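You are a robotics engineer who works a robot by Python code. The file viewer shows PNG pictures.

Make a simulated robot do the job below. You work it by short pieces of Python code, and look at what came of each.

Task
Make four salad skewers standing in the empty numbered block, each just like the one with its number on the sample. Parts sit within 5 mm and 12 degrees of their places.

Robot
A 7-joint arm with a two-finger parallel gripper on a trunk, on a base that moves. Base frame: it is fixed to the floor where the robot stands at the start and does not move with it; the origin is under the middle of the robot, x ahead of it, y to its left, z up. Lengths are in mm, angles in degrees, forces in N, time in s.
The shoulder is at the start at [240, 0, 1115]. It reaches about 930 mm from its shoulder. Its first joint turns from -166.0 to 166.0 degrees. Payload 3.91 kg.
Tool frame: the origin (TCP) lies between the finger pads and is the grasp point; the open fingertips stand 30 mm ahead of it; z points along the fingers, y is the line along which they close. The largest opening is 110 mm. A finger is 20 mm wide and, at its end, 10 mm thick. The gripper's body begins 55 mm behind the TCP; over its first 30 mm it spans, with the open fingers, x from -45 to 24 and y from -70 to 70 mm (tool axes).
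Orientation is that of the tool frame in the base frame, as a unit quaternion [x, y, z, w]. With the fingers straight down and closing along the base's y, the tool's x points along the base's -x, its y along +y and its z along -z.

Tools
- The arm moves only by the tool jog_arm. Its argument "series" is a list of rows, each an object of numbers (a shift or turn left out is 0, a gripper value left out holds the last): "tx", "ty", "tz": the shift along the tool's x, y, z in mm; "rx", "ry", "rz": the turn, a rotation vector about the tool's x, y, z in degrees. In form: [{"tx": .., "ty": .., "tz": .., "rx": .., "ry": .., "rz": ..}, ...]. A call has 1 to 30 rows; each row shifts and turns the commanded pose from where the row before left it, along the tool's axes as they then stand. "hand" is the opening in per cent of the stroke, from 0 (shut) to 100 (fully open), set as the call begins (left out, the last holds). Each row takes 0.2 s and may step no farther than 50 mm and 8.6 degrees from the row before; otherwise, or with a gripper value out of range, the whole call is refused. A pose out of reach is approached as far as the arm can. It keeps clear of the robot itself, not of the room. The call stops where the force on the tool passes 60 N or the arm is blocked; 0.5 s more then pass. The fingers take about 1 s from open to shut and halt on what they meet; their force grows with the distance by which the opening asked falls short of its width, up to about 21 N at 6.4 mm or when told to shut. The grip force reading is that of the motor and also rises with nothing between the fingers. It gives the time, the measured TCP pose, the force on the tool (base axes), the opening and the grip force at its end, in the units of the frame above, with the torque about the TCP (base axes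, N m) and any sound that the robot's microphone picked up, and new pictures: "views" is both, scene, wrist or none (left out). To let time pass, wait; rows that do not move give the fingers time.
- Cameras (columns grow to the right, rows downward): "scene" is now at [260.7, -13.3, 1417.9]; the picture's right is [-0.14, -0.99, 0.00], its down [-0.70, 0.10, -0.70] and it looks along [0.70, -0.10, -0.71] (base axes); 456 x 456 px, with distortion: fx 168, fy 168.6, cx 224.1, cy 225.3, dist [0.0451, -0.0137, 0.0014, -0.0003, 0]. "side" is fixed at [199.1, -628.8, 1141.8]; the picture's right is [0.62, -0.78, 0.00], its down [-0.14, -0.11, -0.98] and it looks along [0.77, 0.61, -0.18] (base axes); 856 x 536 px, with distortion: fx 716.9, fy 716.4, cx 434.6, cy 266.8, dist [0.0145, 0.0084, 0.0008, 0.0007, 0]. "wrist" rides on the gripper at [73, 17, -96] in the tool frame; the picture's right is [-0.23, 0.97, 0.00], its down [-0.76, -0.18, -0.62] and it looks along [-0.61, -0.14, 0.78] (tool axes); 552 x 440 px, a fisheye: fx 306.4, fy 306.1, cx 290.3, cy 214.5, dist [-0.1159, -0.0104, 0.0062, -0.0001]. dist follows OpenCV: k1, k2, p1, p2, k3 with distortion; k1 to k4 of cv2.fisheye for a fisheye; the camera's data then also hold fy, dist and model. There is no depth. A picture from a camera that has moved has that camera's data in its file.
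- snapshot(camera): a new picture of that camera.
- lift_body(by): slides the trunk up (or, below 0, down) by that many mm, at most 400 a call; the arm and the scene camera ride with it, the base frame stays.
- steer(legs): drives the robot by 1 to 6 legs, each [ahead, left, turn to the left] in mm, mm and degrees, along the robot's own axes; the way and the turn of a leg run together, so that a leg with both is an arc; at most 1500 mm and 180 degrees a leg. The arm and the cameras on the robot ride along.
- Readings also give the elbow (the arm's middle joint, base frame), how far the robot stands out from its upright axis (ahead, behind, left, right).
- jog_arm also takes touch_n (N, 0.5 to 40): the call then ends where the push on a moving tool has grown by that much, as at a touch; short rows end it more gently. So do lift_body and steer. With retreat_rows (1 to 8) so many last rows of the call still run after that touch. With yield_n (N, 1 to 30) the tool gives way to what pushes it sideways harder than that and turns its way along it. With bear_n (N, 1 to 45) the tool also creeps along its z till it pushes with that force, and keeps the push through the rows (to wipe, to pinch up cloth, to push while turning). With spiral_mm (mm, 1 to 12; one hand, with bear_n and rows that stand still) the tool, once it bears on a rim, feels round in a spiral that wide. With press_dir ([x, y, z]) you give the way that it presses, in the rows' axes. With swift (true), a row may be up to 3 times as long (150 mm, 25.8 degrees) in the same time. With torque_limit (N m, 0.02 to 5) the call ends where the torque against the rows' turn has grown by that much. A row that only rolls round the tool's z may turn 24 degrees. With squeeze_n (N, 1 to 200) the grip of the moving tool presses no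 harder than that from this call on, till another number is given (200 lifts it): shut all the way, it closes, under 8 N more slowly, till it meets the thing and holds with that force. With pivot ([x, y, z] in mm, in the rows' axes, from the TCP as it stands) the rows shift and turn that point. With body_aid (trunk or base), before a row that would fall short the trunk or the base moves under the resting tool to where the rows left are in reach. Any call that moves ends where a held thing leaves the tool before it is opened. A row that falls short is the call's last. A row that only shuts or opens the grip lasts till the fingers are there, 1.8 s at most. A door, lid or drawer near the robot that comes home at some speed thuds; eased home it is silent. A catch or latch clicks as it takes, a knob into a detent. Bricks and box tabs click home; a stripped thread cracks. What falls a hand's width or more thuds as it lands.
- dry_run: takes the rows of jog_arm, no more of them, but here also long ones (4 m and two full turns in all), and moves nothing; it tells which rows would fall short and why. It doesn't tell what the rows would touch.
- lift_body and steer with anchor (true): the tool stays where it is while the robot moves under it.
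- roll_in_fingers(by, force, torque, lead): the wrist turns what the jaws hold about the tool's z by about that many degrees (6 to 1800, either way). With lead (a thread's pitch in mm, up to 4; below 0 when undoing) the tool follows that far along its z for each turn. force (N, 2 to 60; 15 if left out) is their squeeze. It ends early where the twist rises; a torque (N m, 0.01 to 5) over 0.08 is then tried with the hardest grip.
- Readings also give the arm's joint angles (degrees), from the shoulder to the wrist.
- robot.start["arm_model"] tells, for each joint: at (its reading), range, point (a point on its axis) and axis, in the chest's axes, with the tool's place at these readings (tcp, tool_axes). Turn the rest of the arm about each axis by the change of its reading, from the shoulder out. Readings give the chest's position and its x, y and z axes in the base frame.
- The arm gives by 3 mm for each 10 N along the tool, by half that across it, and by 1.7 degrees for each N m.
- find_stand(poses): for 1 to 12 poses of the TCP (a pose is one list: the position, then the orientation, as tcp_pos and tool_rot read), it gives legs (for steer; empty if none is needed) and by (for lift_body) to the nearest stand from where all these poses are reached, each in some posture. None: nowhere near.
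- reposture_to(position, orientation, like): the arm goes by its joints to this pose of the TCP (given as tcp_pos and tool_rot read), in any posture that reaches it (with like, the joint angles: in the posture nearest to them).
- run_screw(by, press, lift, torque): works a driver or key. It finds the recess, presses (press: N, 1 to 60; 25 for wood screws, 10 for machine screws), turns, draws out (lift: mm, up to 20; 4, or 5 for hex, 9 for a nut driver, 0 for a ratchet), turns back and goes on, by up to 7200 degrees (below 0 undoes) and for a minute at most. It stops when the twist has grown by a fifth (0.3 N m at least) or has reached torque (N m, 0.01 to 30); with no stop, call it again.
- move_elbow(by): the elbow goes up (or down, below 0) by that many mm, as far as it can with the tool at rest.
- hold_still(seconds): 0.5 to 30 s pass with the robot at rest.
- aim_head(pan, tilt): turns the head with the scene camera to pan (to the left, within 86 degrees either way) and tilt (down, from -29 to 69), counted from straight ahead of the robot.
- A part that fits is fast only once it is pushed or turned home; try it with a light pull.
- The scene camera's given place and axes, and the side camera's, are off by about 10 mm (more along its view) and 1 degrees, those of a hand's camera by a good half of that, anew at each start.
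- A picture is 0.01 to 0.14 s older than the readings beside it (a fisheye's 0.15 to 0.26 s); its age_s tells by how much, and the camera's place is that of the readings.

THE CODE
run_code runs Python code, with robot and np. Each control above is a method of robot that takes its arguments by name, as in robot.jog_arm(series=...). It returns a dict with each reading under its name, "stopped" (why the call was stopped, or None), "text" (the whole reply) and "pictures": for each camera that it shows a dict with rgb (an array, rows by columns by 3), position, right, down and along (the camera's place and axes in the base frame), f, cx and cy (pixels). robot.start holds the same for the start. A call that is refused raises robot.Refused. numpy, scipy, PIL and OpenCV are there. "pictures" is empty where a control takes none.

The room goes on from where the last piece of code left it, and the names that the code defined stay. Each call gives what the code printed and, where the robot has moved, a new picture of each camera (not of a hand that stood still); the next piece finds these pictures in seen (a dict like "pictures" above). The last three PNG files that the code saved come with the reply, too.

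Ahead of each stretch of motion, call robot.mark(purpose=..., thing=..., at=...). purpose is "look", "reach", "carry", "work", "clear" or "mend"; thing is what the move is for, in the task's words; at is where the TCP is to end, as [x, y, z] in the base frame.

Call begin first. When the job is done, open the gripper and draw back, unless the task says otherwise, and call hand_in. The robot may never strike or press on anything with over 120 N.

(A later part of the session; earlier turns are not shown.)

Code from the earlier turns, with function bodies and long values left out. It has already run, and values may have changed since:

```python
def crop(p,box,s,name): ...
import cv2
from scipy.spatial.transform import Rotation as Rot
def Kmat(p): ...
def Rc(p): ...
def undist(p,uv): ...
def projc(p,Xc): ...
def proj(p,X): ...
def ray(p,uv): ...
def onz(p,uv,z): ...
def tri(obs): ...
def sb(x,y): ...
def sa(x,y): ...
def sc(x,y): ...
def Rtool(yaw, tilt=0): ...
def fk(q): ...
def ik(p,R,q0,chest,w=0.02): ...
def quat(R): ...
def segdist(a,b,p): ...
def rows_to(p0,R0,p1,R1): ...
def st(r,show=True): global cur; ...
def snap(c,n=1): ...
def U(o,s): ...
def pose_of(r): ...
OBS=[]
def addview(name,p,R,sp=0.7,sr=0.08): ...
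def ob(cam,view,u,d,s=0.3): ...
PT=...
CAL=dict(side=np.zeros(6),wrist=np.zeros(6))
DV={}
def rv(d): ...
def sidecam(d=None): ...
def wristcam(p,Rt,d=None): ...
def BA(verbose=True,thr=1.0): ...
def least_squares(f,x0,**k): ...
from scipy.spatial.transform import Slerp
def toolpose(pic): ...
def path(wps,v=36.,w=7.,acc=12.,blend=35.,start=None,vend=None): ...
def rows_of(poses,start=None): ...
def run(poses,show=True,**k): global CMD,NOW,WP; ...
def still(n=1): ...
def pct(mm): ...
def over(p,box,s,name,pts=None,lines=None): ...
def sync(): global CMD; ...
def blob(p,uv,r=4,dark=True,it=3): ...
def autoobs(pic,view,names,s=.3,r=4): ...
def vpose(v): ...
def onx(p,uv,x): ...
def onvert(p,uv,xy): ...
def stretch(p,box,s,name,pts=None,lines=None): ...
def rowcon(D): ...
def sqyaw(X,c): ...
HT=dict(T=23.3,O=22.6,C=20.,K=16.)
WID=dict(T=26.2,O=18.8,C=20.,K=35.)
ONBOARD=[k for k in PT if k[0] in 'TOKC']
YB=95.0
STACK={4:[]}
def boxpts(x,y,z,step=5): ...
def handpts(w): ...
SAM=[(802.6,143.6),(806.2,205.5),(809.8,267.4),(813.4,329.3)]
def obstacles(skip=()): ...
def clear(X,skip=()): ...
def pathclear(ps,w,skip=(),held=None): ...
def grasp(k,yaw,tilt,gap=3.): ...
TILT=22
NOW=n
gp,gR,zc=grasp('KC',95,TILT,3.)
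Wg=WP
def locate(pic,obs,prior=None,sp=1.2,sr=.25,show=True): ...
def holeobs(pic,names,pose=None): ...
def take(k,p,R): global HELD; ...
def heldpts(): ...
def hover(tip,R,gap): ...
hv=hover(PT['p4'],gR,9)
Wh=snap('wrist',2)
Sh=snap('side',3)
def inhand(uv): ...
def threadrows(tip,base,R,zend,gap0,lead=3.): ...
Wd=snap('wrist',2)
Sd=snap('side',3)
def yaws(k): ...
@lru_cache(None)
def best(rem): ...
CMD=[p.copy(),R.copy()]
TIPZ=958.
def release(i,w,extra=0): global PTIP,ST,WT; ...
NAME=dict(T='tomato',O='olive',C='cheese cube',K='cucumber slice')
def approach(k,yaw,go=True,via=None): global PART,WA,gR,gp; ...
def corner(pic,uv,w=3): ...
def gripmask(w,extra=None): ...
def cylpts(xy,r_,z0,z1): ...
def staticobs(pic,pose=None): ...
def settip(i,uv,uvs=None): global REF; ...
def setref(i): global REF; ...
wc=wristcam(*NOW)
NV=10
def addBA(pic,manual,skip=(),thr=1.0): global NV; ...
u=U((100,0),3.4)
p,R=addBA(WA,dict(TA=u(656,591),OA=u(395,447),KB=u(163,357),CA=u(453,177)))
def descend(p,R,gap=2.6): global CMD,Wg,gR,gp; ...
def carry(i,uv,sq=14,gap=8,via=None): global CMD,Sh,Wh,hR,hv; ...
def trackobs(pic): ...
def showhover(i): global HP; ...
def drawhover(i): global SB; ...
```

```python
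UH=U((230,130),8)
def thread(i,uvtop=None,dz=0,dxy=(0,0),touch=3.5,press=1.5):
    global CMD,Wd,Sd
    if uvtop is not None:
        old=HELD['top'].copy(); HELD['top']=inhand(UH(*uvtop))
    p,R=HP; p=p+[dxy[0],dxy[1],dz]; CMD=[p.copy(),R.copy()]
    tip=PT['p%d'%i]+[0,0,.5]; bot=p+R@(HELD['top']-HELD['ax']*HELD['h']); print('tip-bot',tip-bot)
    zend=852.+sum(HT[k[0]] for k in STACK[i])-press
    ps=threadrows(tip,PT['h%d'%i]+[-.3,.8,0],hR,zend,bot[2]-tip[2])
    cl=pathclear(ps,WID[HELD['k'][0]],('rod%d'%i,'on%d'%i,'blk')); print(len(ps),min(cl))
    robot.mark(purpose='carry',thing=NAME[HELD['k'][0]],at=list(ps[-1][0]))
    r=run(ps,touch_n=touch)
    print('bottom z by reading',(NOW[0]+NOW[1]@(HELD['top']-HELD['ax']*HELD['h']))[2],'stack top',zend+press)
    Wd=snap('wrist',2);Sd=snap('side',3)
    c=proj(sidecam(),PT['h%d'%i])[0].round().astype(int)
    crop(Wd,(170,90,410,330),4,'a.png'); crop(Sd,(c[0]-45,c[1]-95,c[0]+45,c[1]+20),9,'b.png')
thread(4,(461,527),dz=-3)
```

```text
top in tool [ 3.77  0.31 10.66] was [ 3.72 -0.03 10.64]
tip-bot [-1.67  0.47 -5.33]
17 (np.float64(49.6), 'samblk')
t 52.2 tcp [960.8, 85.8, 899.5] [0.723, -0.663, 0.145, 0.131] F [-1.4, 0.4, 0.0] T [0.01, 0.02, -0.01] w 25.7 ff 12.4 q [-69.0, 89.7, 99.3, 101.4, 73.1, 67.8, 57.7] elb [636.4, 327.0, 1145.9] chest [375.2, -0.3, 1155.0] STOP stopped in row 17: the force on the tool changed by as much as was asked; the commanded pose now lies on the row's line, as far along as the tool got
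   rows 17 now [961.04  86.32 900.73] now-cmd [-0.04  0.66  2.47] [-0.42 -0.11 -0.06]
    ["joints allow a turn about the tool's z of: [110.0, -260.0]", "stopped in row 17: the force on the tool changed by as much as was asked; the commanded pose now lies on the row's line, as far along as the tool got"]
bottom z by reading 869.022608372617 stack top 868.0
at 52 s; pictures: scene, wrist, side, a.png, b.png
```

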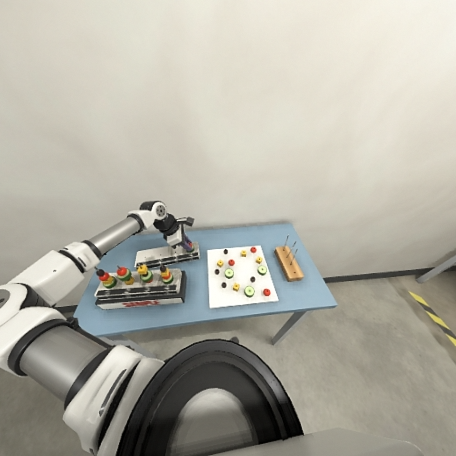

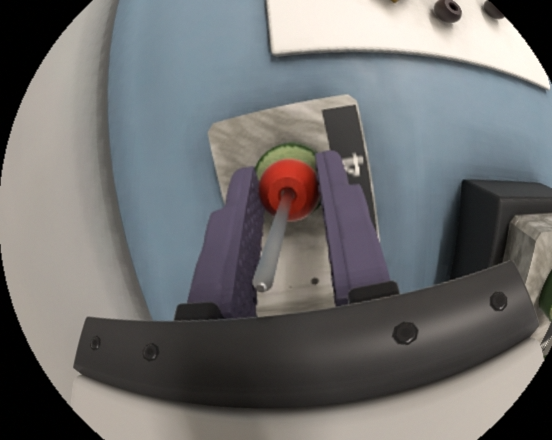

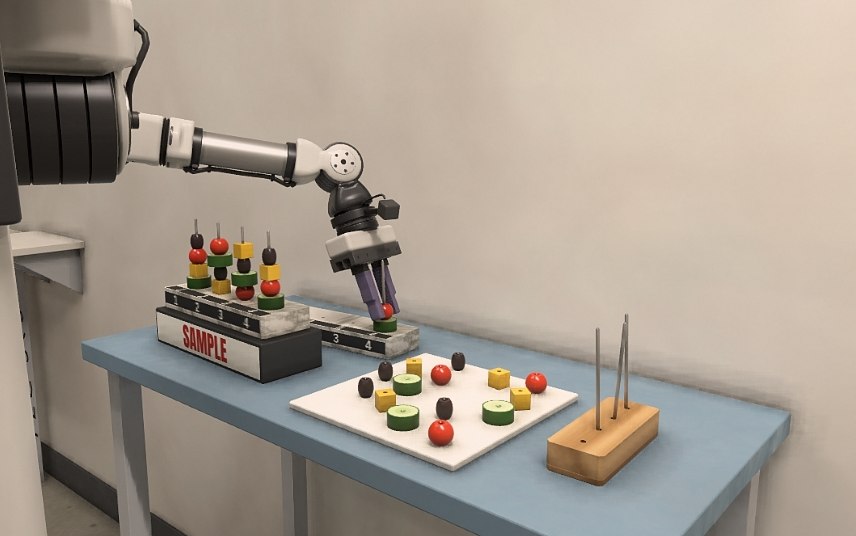

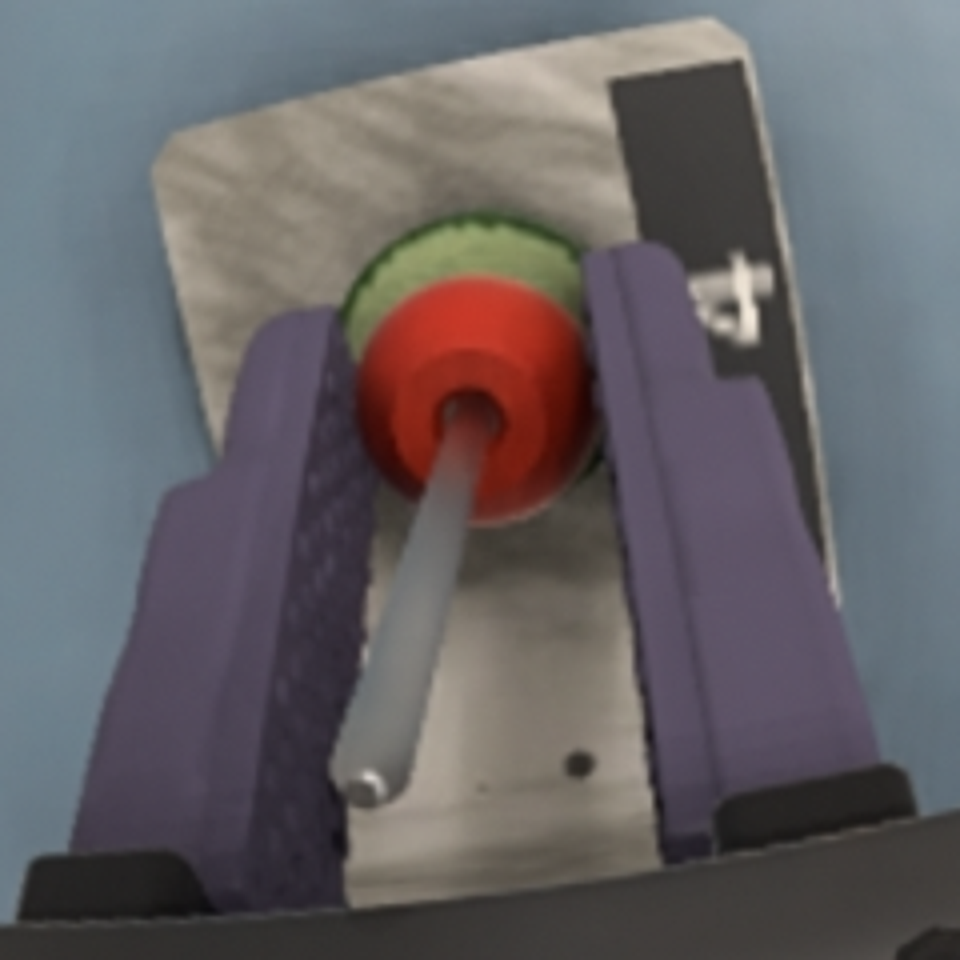

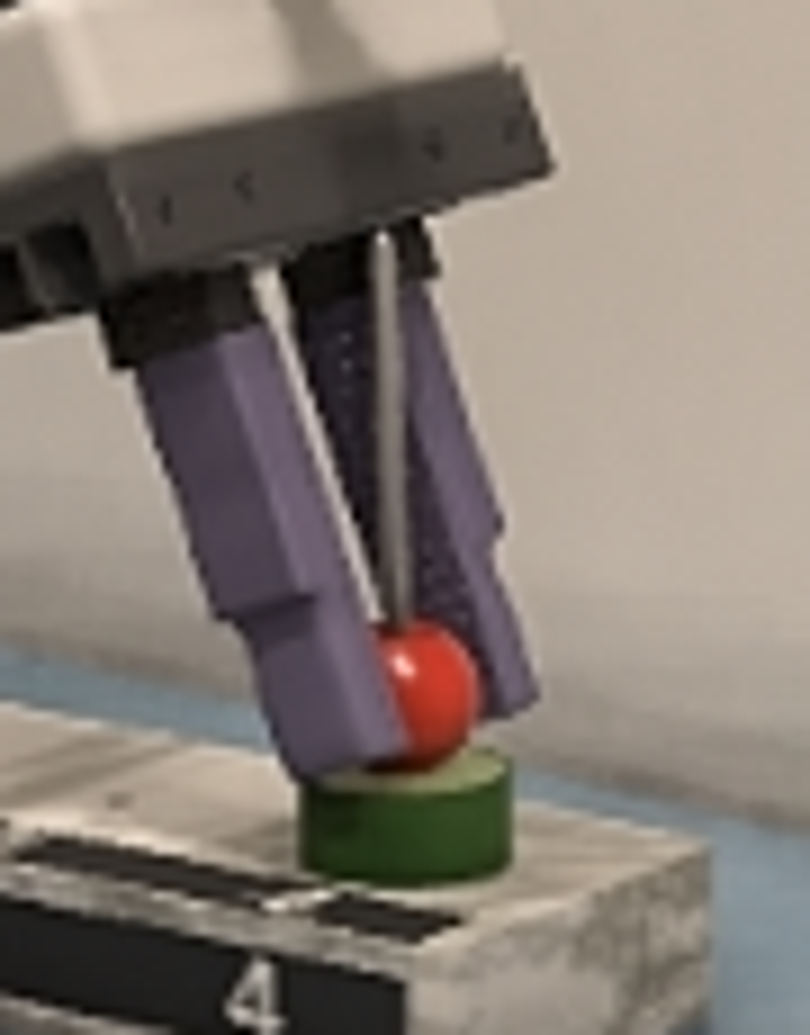

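```python
def showtip(i):
    global TB_,TS_
    wc=wristcam(*REF['pose']); X=PT['h%d'%i]+[0,0,105.5]
    c=proj(wc,X)[0].round().astype(int); TB_=(c[0]-35,c[1]-45,c[0]+45,c[1]+35)
    over(WT,TB_,10,'b.png')
    c=proj(sidecam(),X)[0].round().astype(int); TS_=(c[0]-25,c[1]-12,c[0]+25,c[1]+80)
    over(ST,TS_,10,'c.png')
def tip(i,a,b): settip(i,U(TB_[:2],10)(*a),U(TS_[:2],10)(*b))
def showpre():
    wc=wristcam(*NOW); over(WA,(160,60,430,280),4,'a.png',{k:proj(wc,PT[k])[0] for k in ONBOARD})
UA=U((160,60),4); UG=U((210,110),6)
release(4,35); setref(4); showtip(4)
approach('CA',58.7); showpre()
```

```text
t 54.5 tcp [961.2, 83.0, 997.0] [0.723, -0.663, 0.145, 0.13] F [0.1, 0.1, 0.2] T [0.01, 0.0, -0.05] w 34.9 ff 0.1 q [-69.7, 96.6, 90.7, 102.3, 65.5, 74.5, 55.5] elb [633.1, 325.0, 1196.0] chest [375.3, -0.3, 1155.0] STOP None
   rows 7 now [962.53  83.15 996.92] now-cmd [ 1.5  -3.17 -1.66] [ 0.1  -0.11  0.06]
    ["joints allow a turn about the tool's z of: [120.0, -240.0]"]
locate [-1.65  1.4  -1.94  0.07  0.09 -0.05] res px [[-0.3, 0.1], [0.2, -0.1], [0.1, 0.1], [0.0, -0.1], [0.0, 0.1], [-0.1, 0.0]]
ref-cmd [-0.16 -1.78 -3.6 ]
11 clear [(15, 'rod4'), (21, 'rod4'), (29, 'rod4'), (44, 'rod4'), (55, 'rod4'), (57, 'rod4'), (63, 'OA'), (49, 'OA'), (35, 'CA'), (19, 'CA'), (13, 'CA')] every row is in reach
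t 57.0 tcp [777.6, -89.7, 893.4] [-0.48, 0.856, -0.094, -0.165] F [-0.1, 0.0, 0.3] T [0.01, -0.02, -0.01] w 29.7 ff 0.0 q [-61.7, 90.7, 103.2, 133.1, 80.6, 66.2, 54.7] elb [675.3, 300.6, 1152.6] chest [375.3, -0.3, 1155.1] STOP None
   rows 11 now [777.38 -87.54 892.65] now-cmd [-1.04 -1.55 -2.44] [ 0.12 -0.12 -0.08]
    ["joints allow a turn about the tool's z of: [110.0, -240.0]"]
at 57 s; pictures: scene, wrist, side, b.png, c.png, a.png
```

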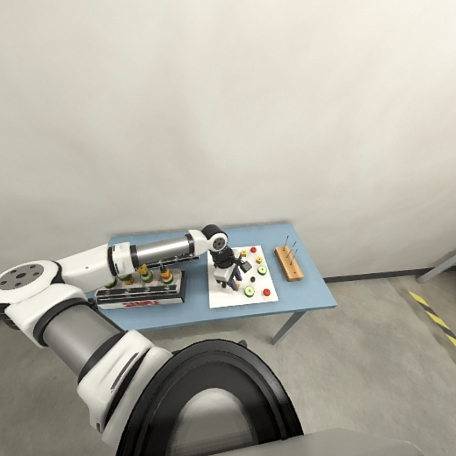

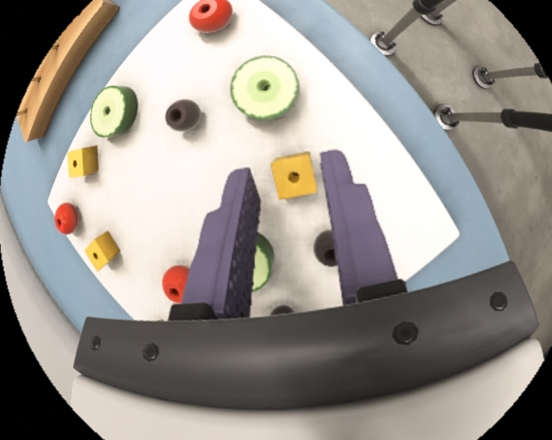

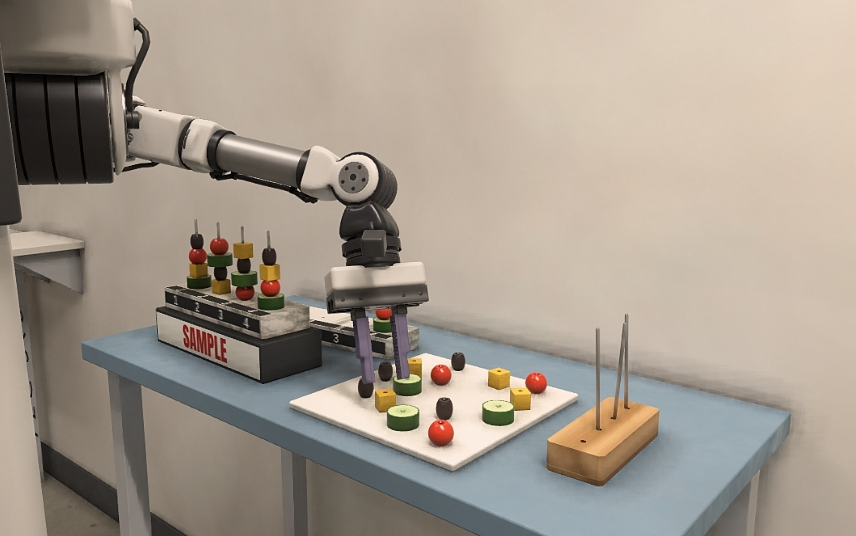

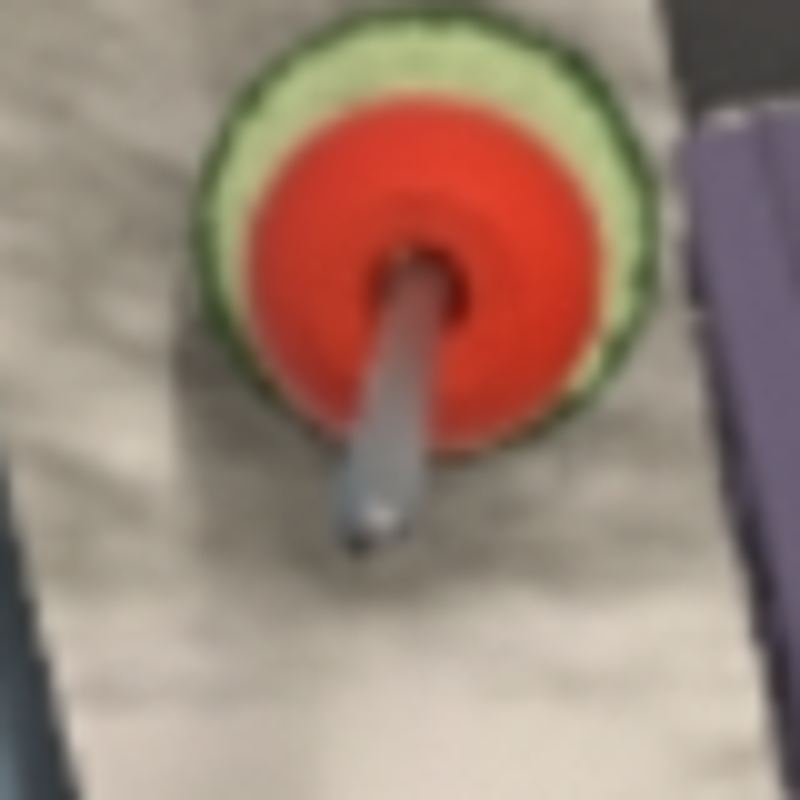

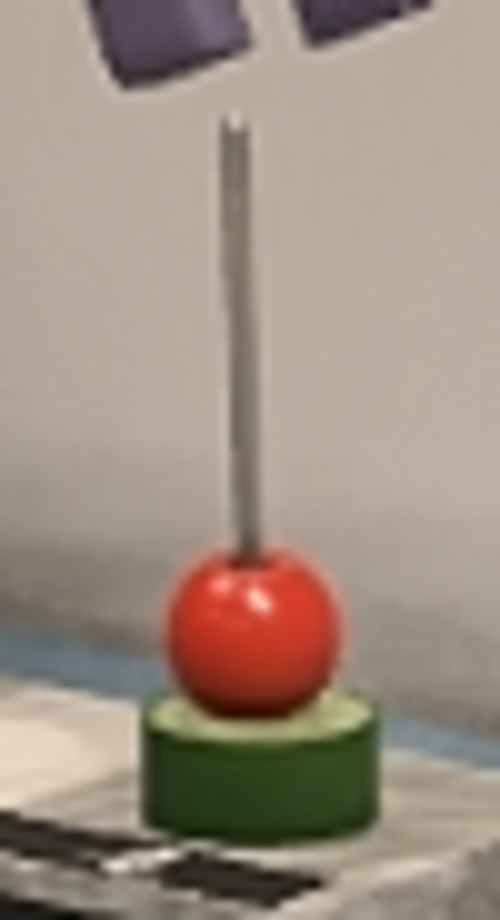

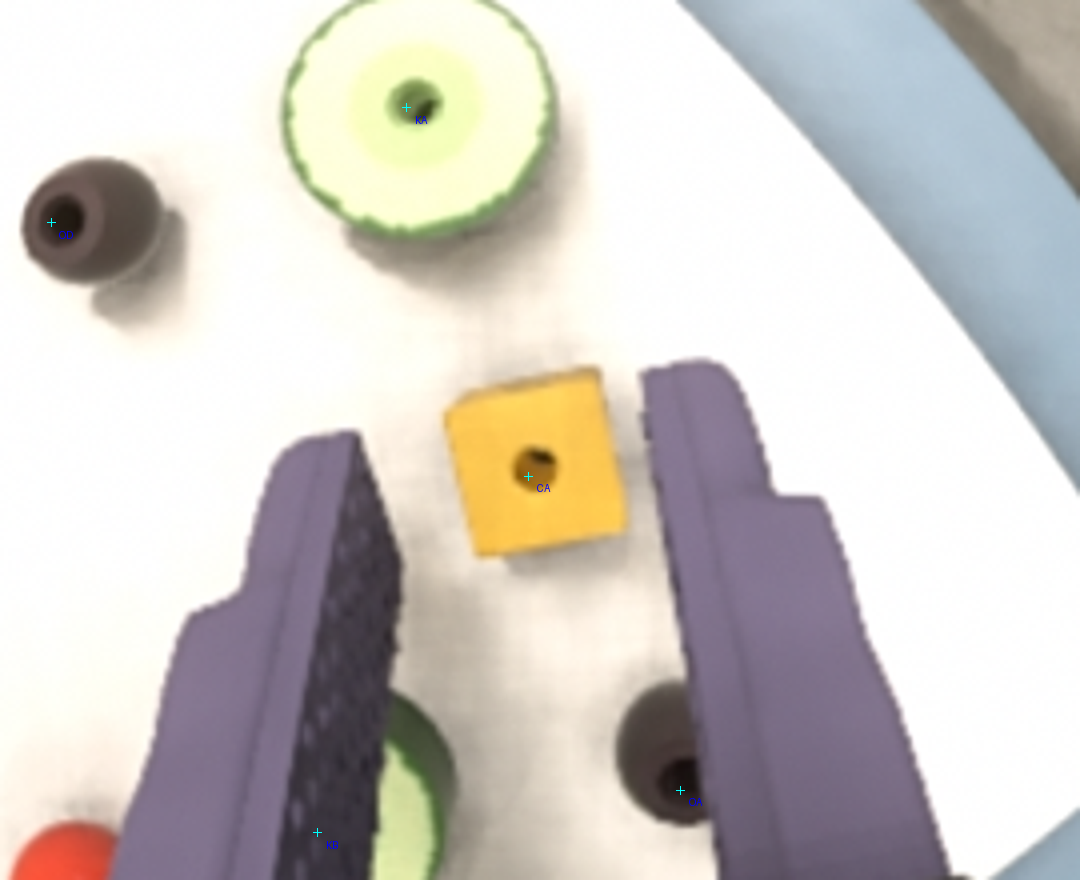

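```python
tip(4,(374,521),(235,118))
p,R=addBA(WA,dict(CA=UA(535,468),KA=UA(414,102),OD=UA(60,217)))
X=onz(wristcam(p,R),[UA(*c) for c in [(443,412),(599,384),(627,531),(477,557)]],PT['CA'][2]); print(sqyaw(X,X.mean(0)),X.mean(0)-PT['CA'])
descend(p,R,3.6)
```

```text
tip [960.42  81.03 957.5 ] lean [ -0.77   3.16 105.78] side res px [0.3  0.26]
v11 [ 0.84  0.25  1.15 -0.19 -0.19 -0.08] wristcal [-2.35 -1.5   8.39 -0.03  0.79 -0.12] {'CC': [0.0, -0.1], 'TD': [-0.4, 0.1], 'CD': [-0.0, 0.0], 'KD': [-0.7, -0.1], 'CA': [0.0, -0.0], 'KA': [-0.0, 0.1], 'OD': [0.1, 0.0]}
(np.float64(-31.843718159036968), array([19.67, 19.31, 19.41, 19.18])) [0.2  0.41 0.  ]
clear (np.float64(0.8), 'CA')
t 58.3 tcp [779.6, -85.7, 865.7] [-0.481, 0.855, -0.091, -0.169] F [0.5, 0.3, 0.9] T [-0.02, -0.01, 0.03] w 29.7 ff 0.0 q [-61.4, 88.9, 107.1, 131.4, 83.4, 64.8, 56.0] elb [675.0, 300.4, 1136.8] chest [375.3, -0.3, 1155.1] STOP None
   rows 5 now [780.66 -84.71 865.3 ] now-cmd [ 2.21  1.11 -0.23] [ 0.18  0.38 -0.07]
    ["joints allow a turn about the tool's z of: [110.0, -250.0]"]
at 58 s; pictures: scene, wrist, side, a.png
```

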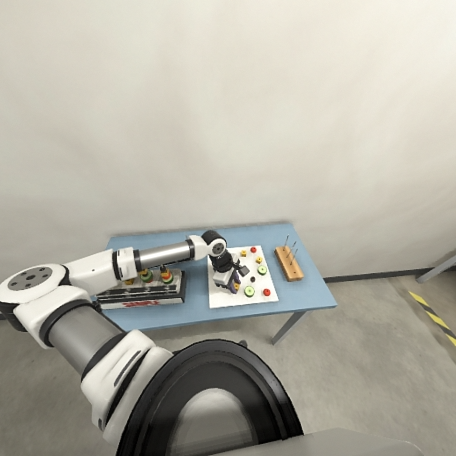

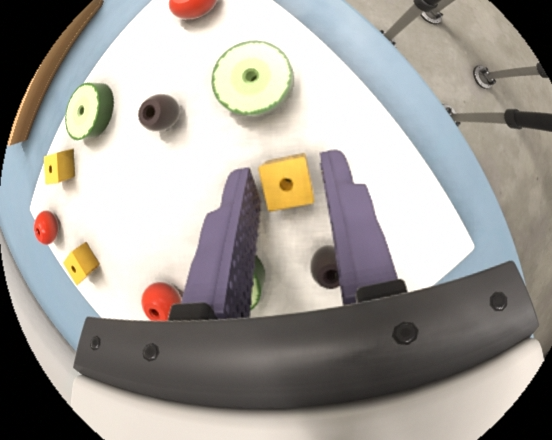

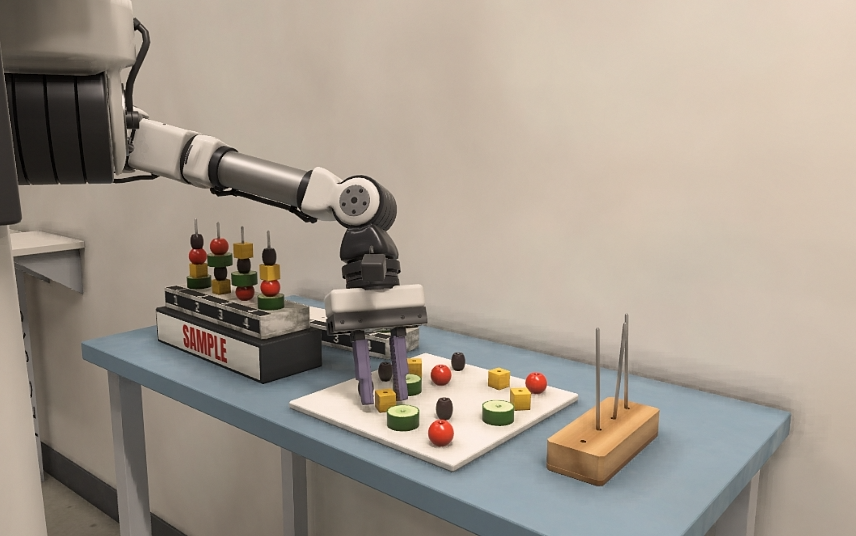

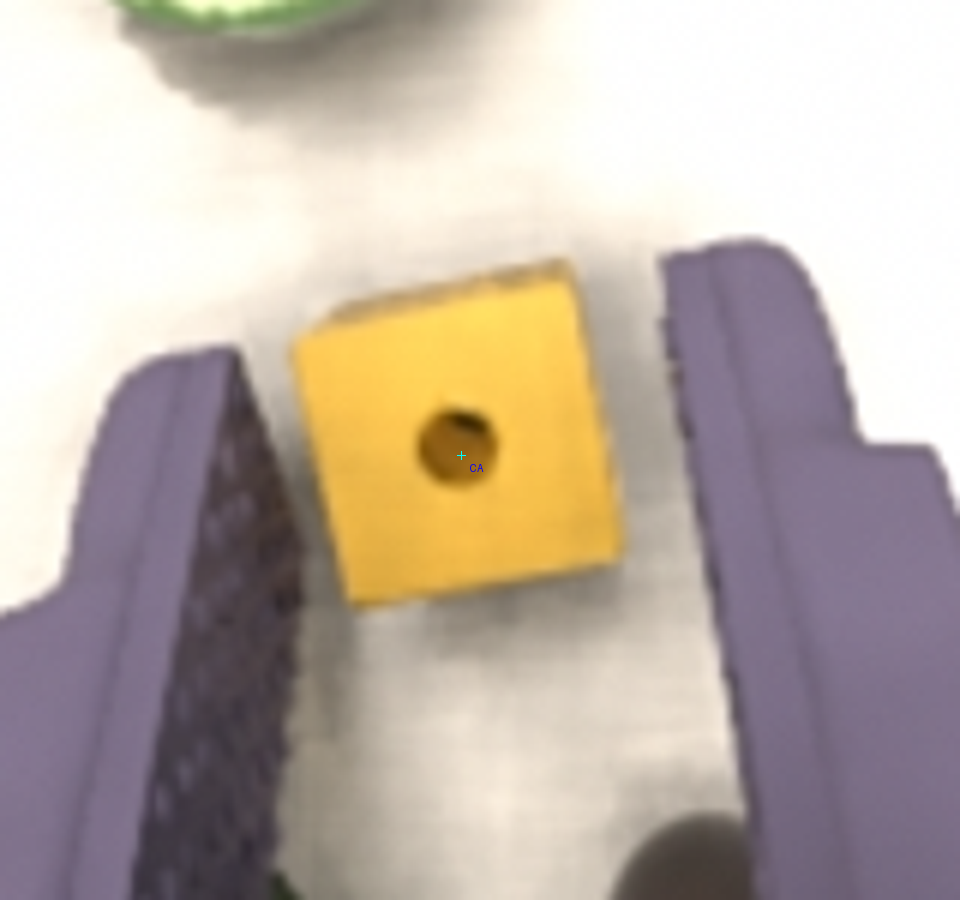

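```python
samtips=np.array([[x,y,1012.] for x,y in SAM])
def foreclear(elb,p,R): return min(segdist(np.array(elb),p-205*R[:,2],s) for s in samtips)
print('forearm',foreclear(cur['elbow'],*NOW))
carry(4,UG(457,447))
print('forearm',foreclear(cur['elbow'],*NOW))
```

```text
forearm 92.51546451102406
locate [-2.27 -0.7   2.26 -0.07  0.08  0.02] res px [[-0.5, -0.0], [0.1, -0.0], [-0.4, 0.2], [0.1, -0.0], [-0.5, -0.0], [-0.4, -0.4], [0.1, 0.0]]
grasp off [-0.06  0.42  2.03]
top in tool [ 3.24 -0.41 19.88] axis [ 0.38  0.01 -0.93]
13 clear [(17, 'KB'), (18, 'KA'), (18, 'KA'), (27, 'OA'), (42, 'OA'), (63, 'OA'), (79, 'rod4'), (72, 'rod4'), (61, 'rod4'), (33, 'rod4'), (22, 'rod4'), (15, 'rod4'), (8, 'rod4')] every row is in reach
t 62.3 tcp [958.8, 92.0, 1001.8] [0.724, -0.664, 0.139, 0.126] F [-1.1, 0.2, 0.0] T [-0.01, 0.01, 0.0] w 19.8 ff 12.8 q [-70.6, 96.5, 89.8, 102.3, 65.9, 76.1, 56.0] elb [626.0, 325.0, 1194.5] chest [375.3, -0.2, 1155.1] STOP None
   rows 14 now [ 956.92   94.38 1001.96] now-cmd [-2.52  3.   -1.25] [ 0.51 -0.09 -0.13]
    ["joints allow a turn about the tool's z of: [120.0, -240.0]"]
locate [ 0.6  -0.43  3.37 -0.18  0.06  0.05] res px [[-0.0, -0.0], [0.5, -0.3], [0.0, -0.2], [-0.1, 0.1]]
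tracked 48 of 59 med 0.4 tip-bot by holes [  1.92  -2.79 -10.56] by tracking [  1.66  -3.45 -11.26] rot [-0.04 -0.18 -0.12]
forearm 183.64521381312227
at 62 s; pictures: scene, wrist, side, a.png, b.png
```

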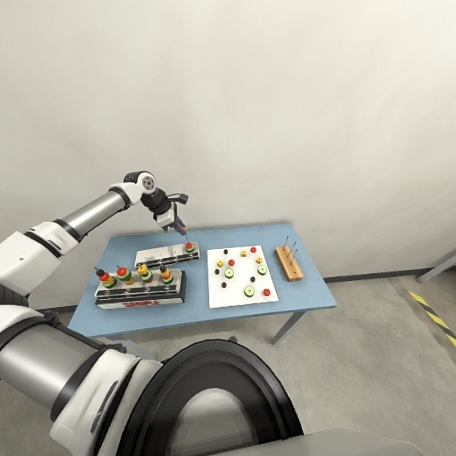

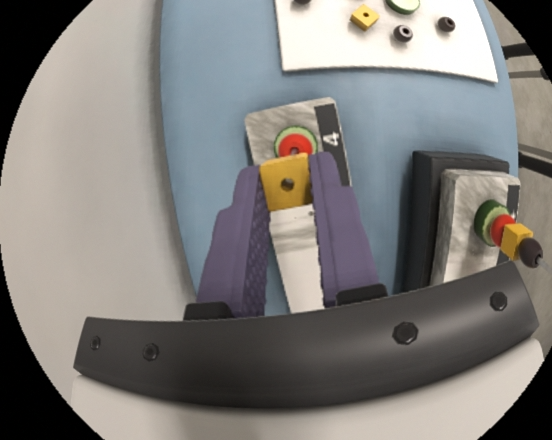

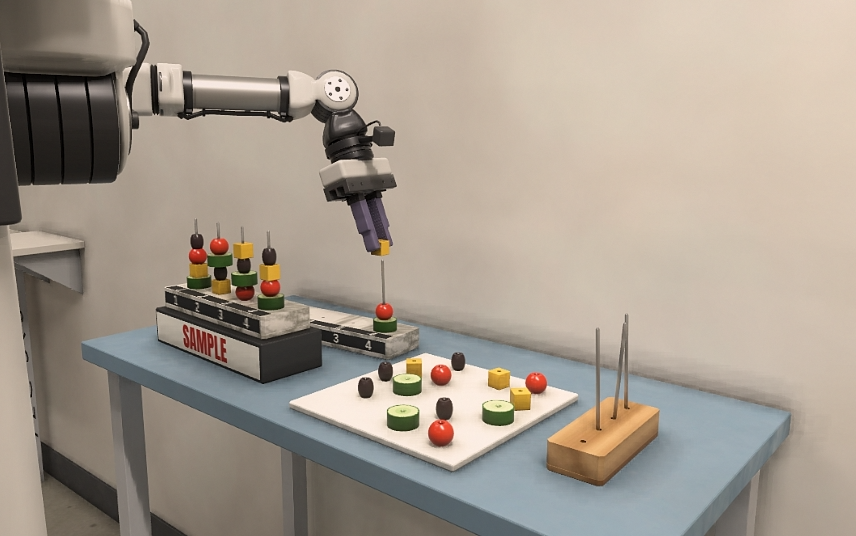

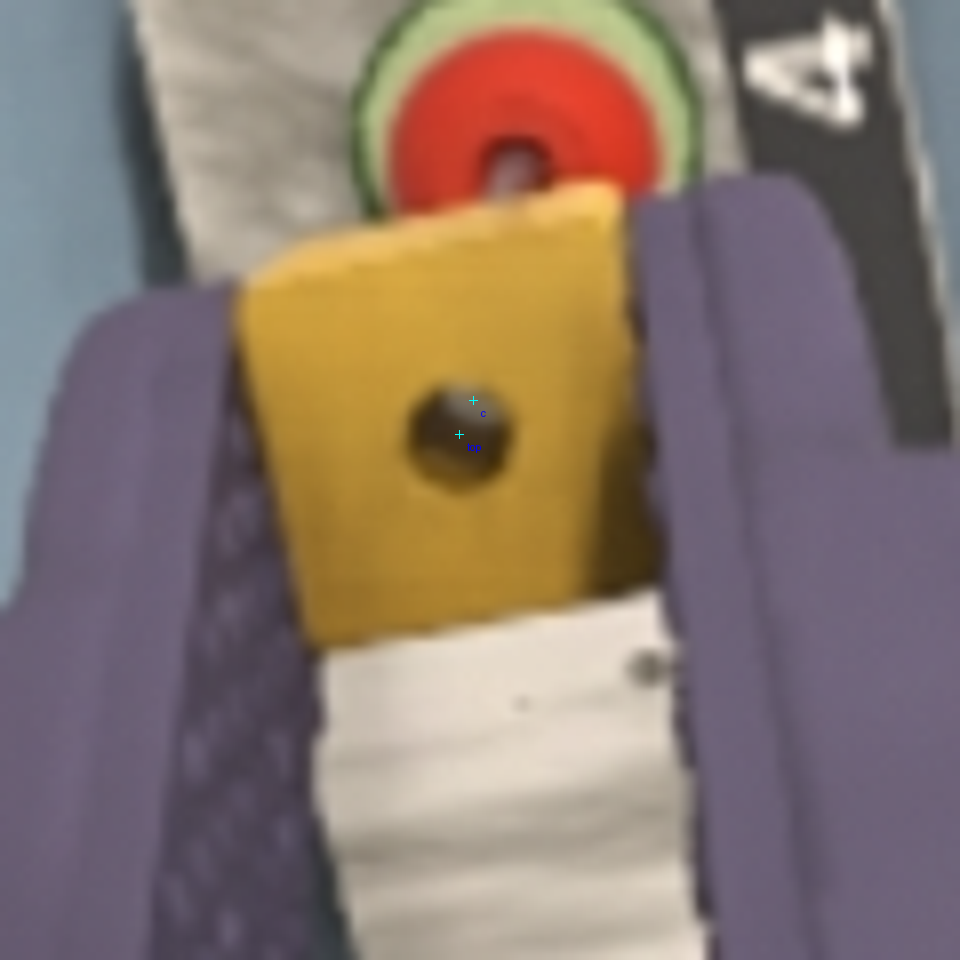

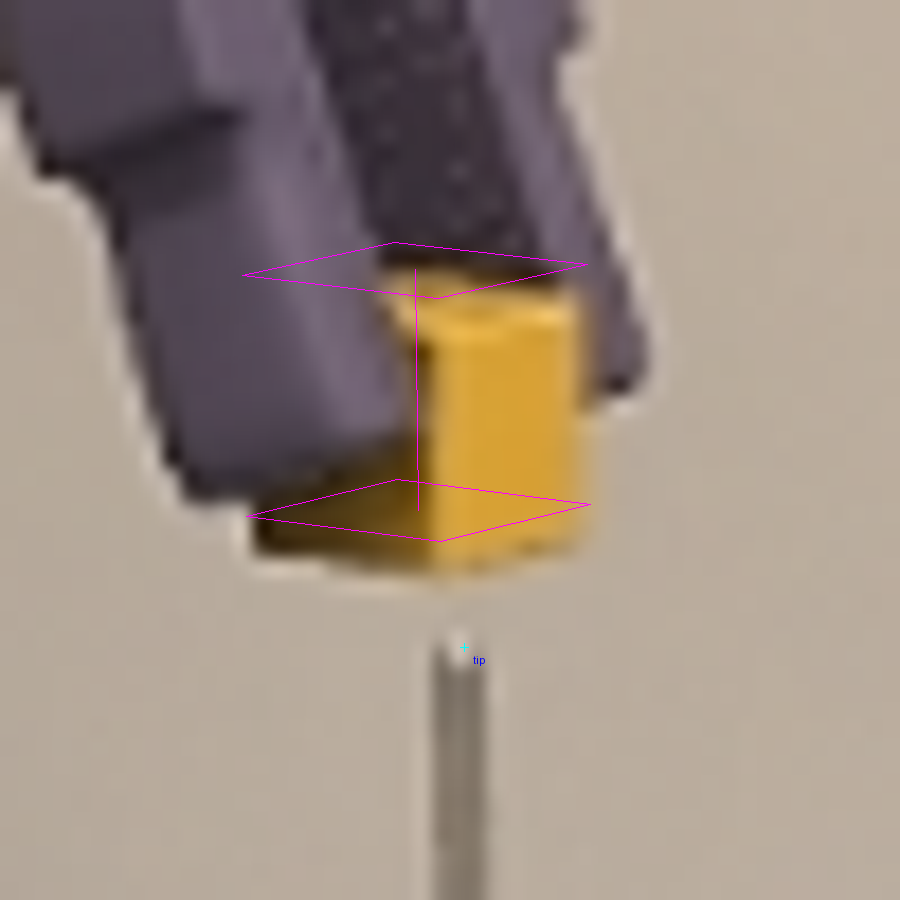

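```python
thread(4,(461,437),dz=-2.9,dxy=(0,-.4))
```

```text
top in tool [ 3.11  0.13 19.83] was [ 3.24  0.08 19.88]
tip-bot [ 1.73 -3.18 -7.86]
16 (np.float64(63.9), 'sam4')
t 67.3 tcp [959.2, 86.6, 925.8] [0.727, -0.661, 0.14, 0.125] F [-0.9, -0.2, 0.1] T [0.0, 0.04, -0.01] w 19.8 ff 12.3 q [-69.7, 91.3, 96.5, 102.6, 72.3, 70.3, 55.9] elb [629.6, 327.5, 1159.5] chest [375.2, -0.3, 1155.0] STOP stopped in row 16: the force on the tool changed by as much as was asked; the commanded pose now lies on the row's line, as far along as the tool got
   rows 16 now [959.61  88.52 926.48] now-cmd [-0.2  -1.22 -0.54] [ 0.51 -0.15  0.44]
    ["joints allow a turn about the tool's z of: [110.0, -250.0]", "stopped in row 16: the force on the tool changed by as much as was asked; the commanded pose now lies on the row's line, as far along as the tool got"]
bottom z by reading 889.1754089892898 stack top 891.3
at 67 s; pictures: scene, wrist, side, a.png, b.png
```

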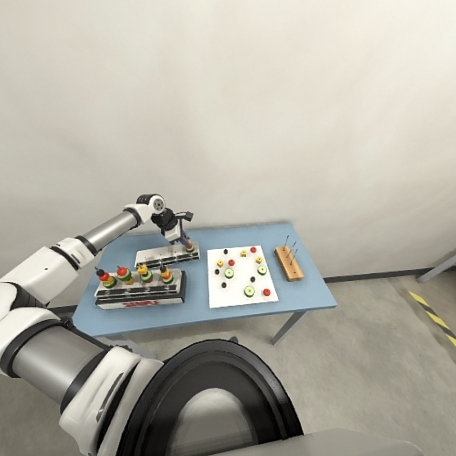

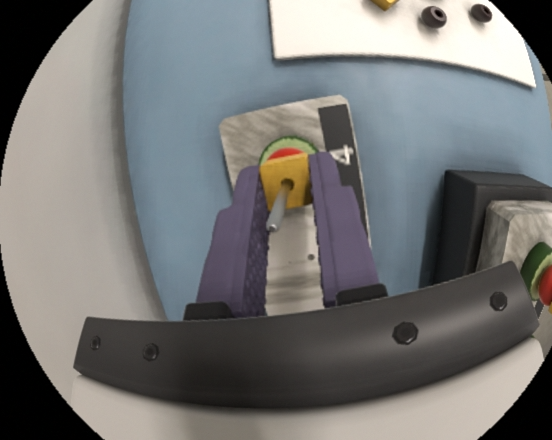

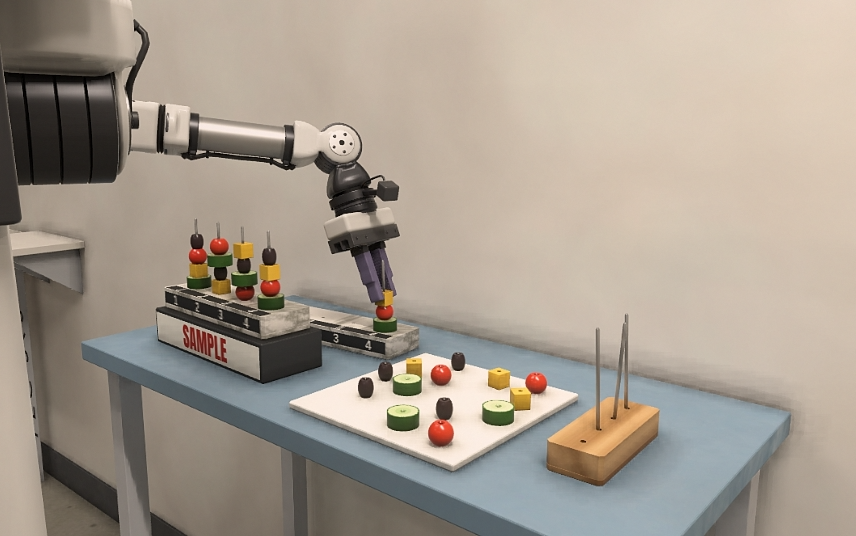

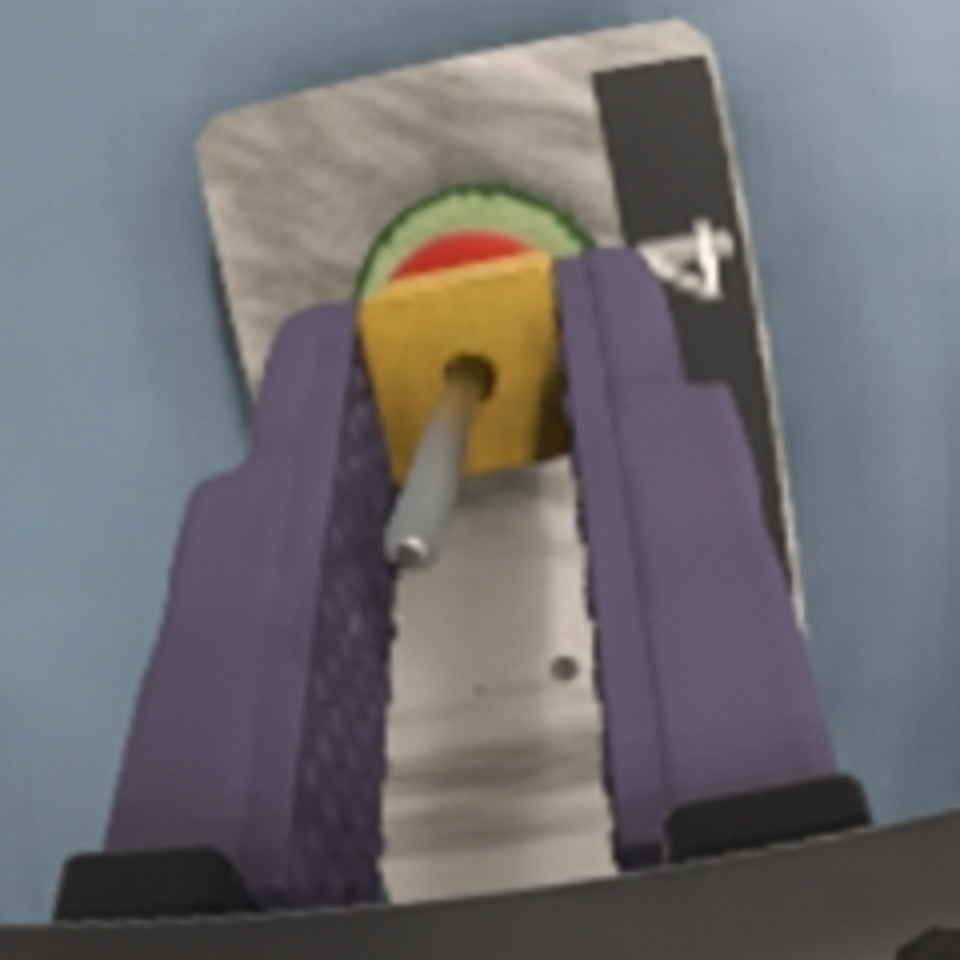

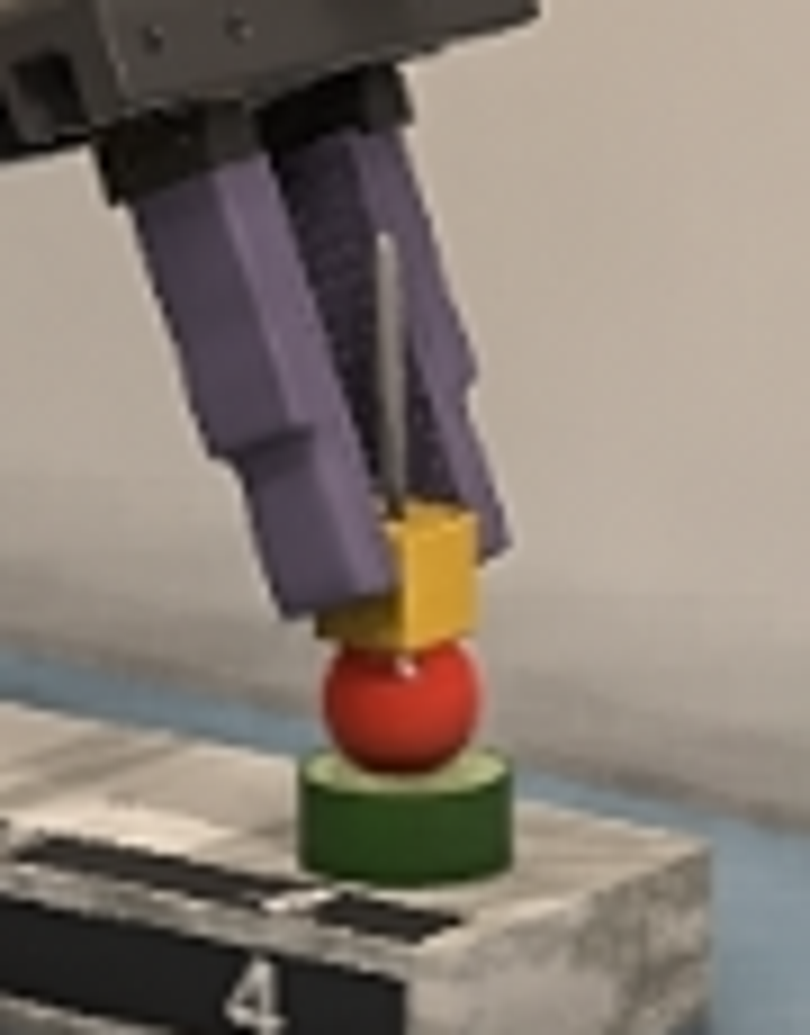

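```python
def release(i,w):
    global WT,ST,PTIP
    k=HELD['k']; p0,R0=CMD
    low=(handpts(w)@R0.T)[:,2].min()
    top=np.r_[p0[:2],TIPZ+12-low]
    STACK[i].append(k)
    robot.mark(purpose='clear',thing=NAME[k[0]],at=list(top))
    r=run(still(1)+path([(top,R0)],v=32,acc=11),hand=pct(w))
    WT=snap('wrist',2); ST=snap('side',3); PTIP=(CMD[0].copy(),CMD[1].copy())
    setref(i); showtip(i)
    CMD[0]=(CMD[0]+REF['pose'][0])/2
release(4,29)
approach('OC',95); showpre(); print('forearm',foreclear(cur['elbow'],*NOW))
```

```text
t 69.5 tcp [960.0, 87.5, 1001.4] [0.727, -0.661, 0.14, 0.125] F [-0.6, 0.7, -0.7] T [0.03, -0.01, 0.0] w 28.5 ff 0.0 q [-70.1, 96.5, 89.8, 102.5, 66.2, 75.7, 54.7] elb [629.2, 327.2, 1192.8] chest [375.3, -0.3, 1155.0] STOP None
   rows 6 now [ 960.35   87.94 1000.96] now-cmd [ 0.74 -0.58 -0.7 ] [-0.05 -0.04  0.07]
    ["joints allow a turn about the tool's z of: [120.0, -240.0]"]
locate [-0.95  1.01  1.04  0.06  0.12 -0.16] res px [[-0.3, -0.2], [0.2, -0.3], [0.0, -0.0], [0.0, -0.0], [-0.1, 0.1], [0.2, -0.0]]
ref-cmd [-0.21  0.43  0.34]
9 clear [(16, 'rod4'), (19, 'rod4'), (26, 'rod4'), (43, 'rod4'), (43, 'rod4'), (44, 'rod4'), (33, 'OC'), (18, 'OC'), (13, 'OC')] every row is in reach
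t 71.7 tcp [936.2, -70.7, 894.5] [0.722, -0.664, 0.142, 0.133] F [-0.2, 0.6, 0.1] T [0.0, 0.01, 0.04] w 28.5 ff 0.0 q [-56.0, 91.1, 101.5, 111.9, 80.6, 59.9, 33.8] elb [706.2, 280.0, 1154.2] chest [375.3, -0.3, 1155.1] STOP None
   rows 9 now [937.3  -68.64 894.26] now-cmd [ 2.62 -0.21 -0.07] [-0.26  0.14 -0.37]
    ["joints allow a turn about the tool's z of: [140.0, -230.0]"]
forearm 107.74288820472182
at 72 s; pictures: scene, wrist, side, b.png, c.png, a.png
```

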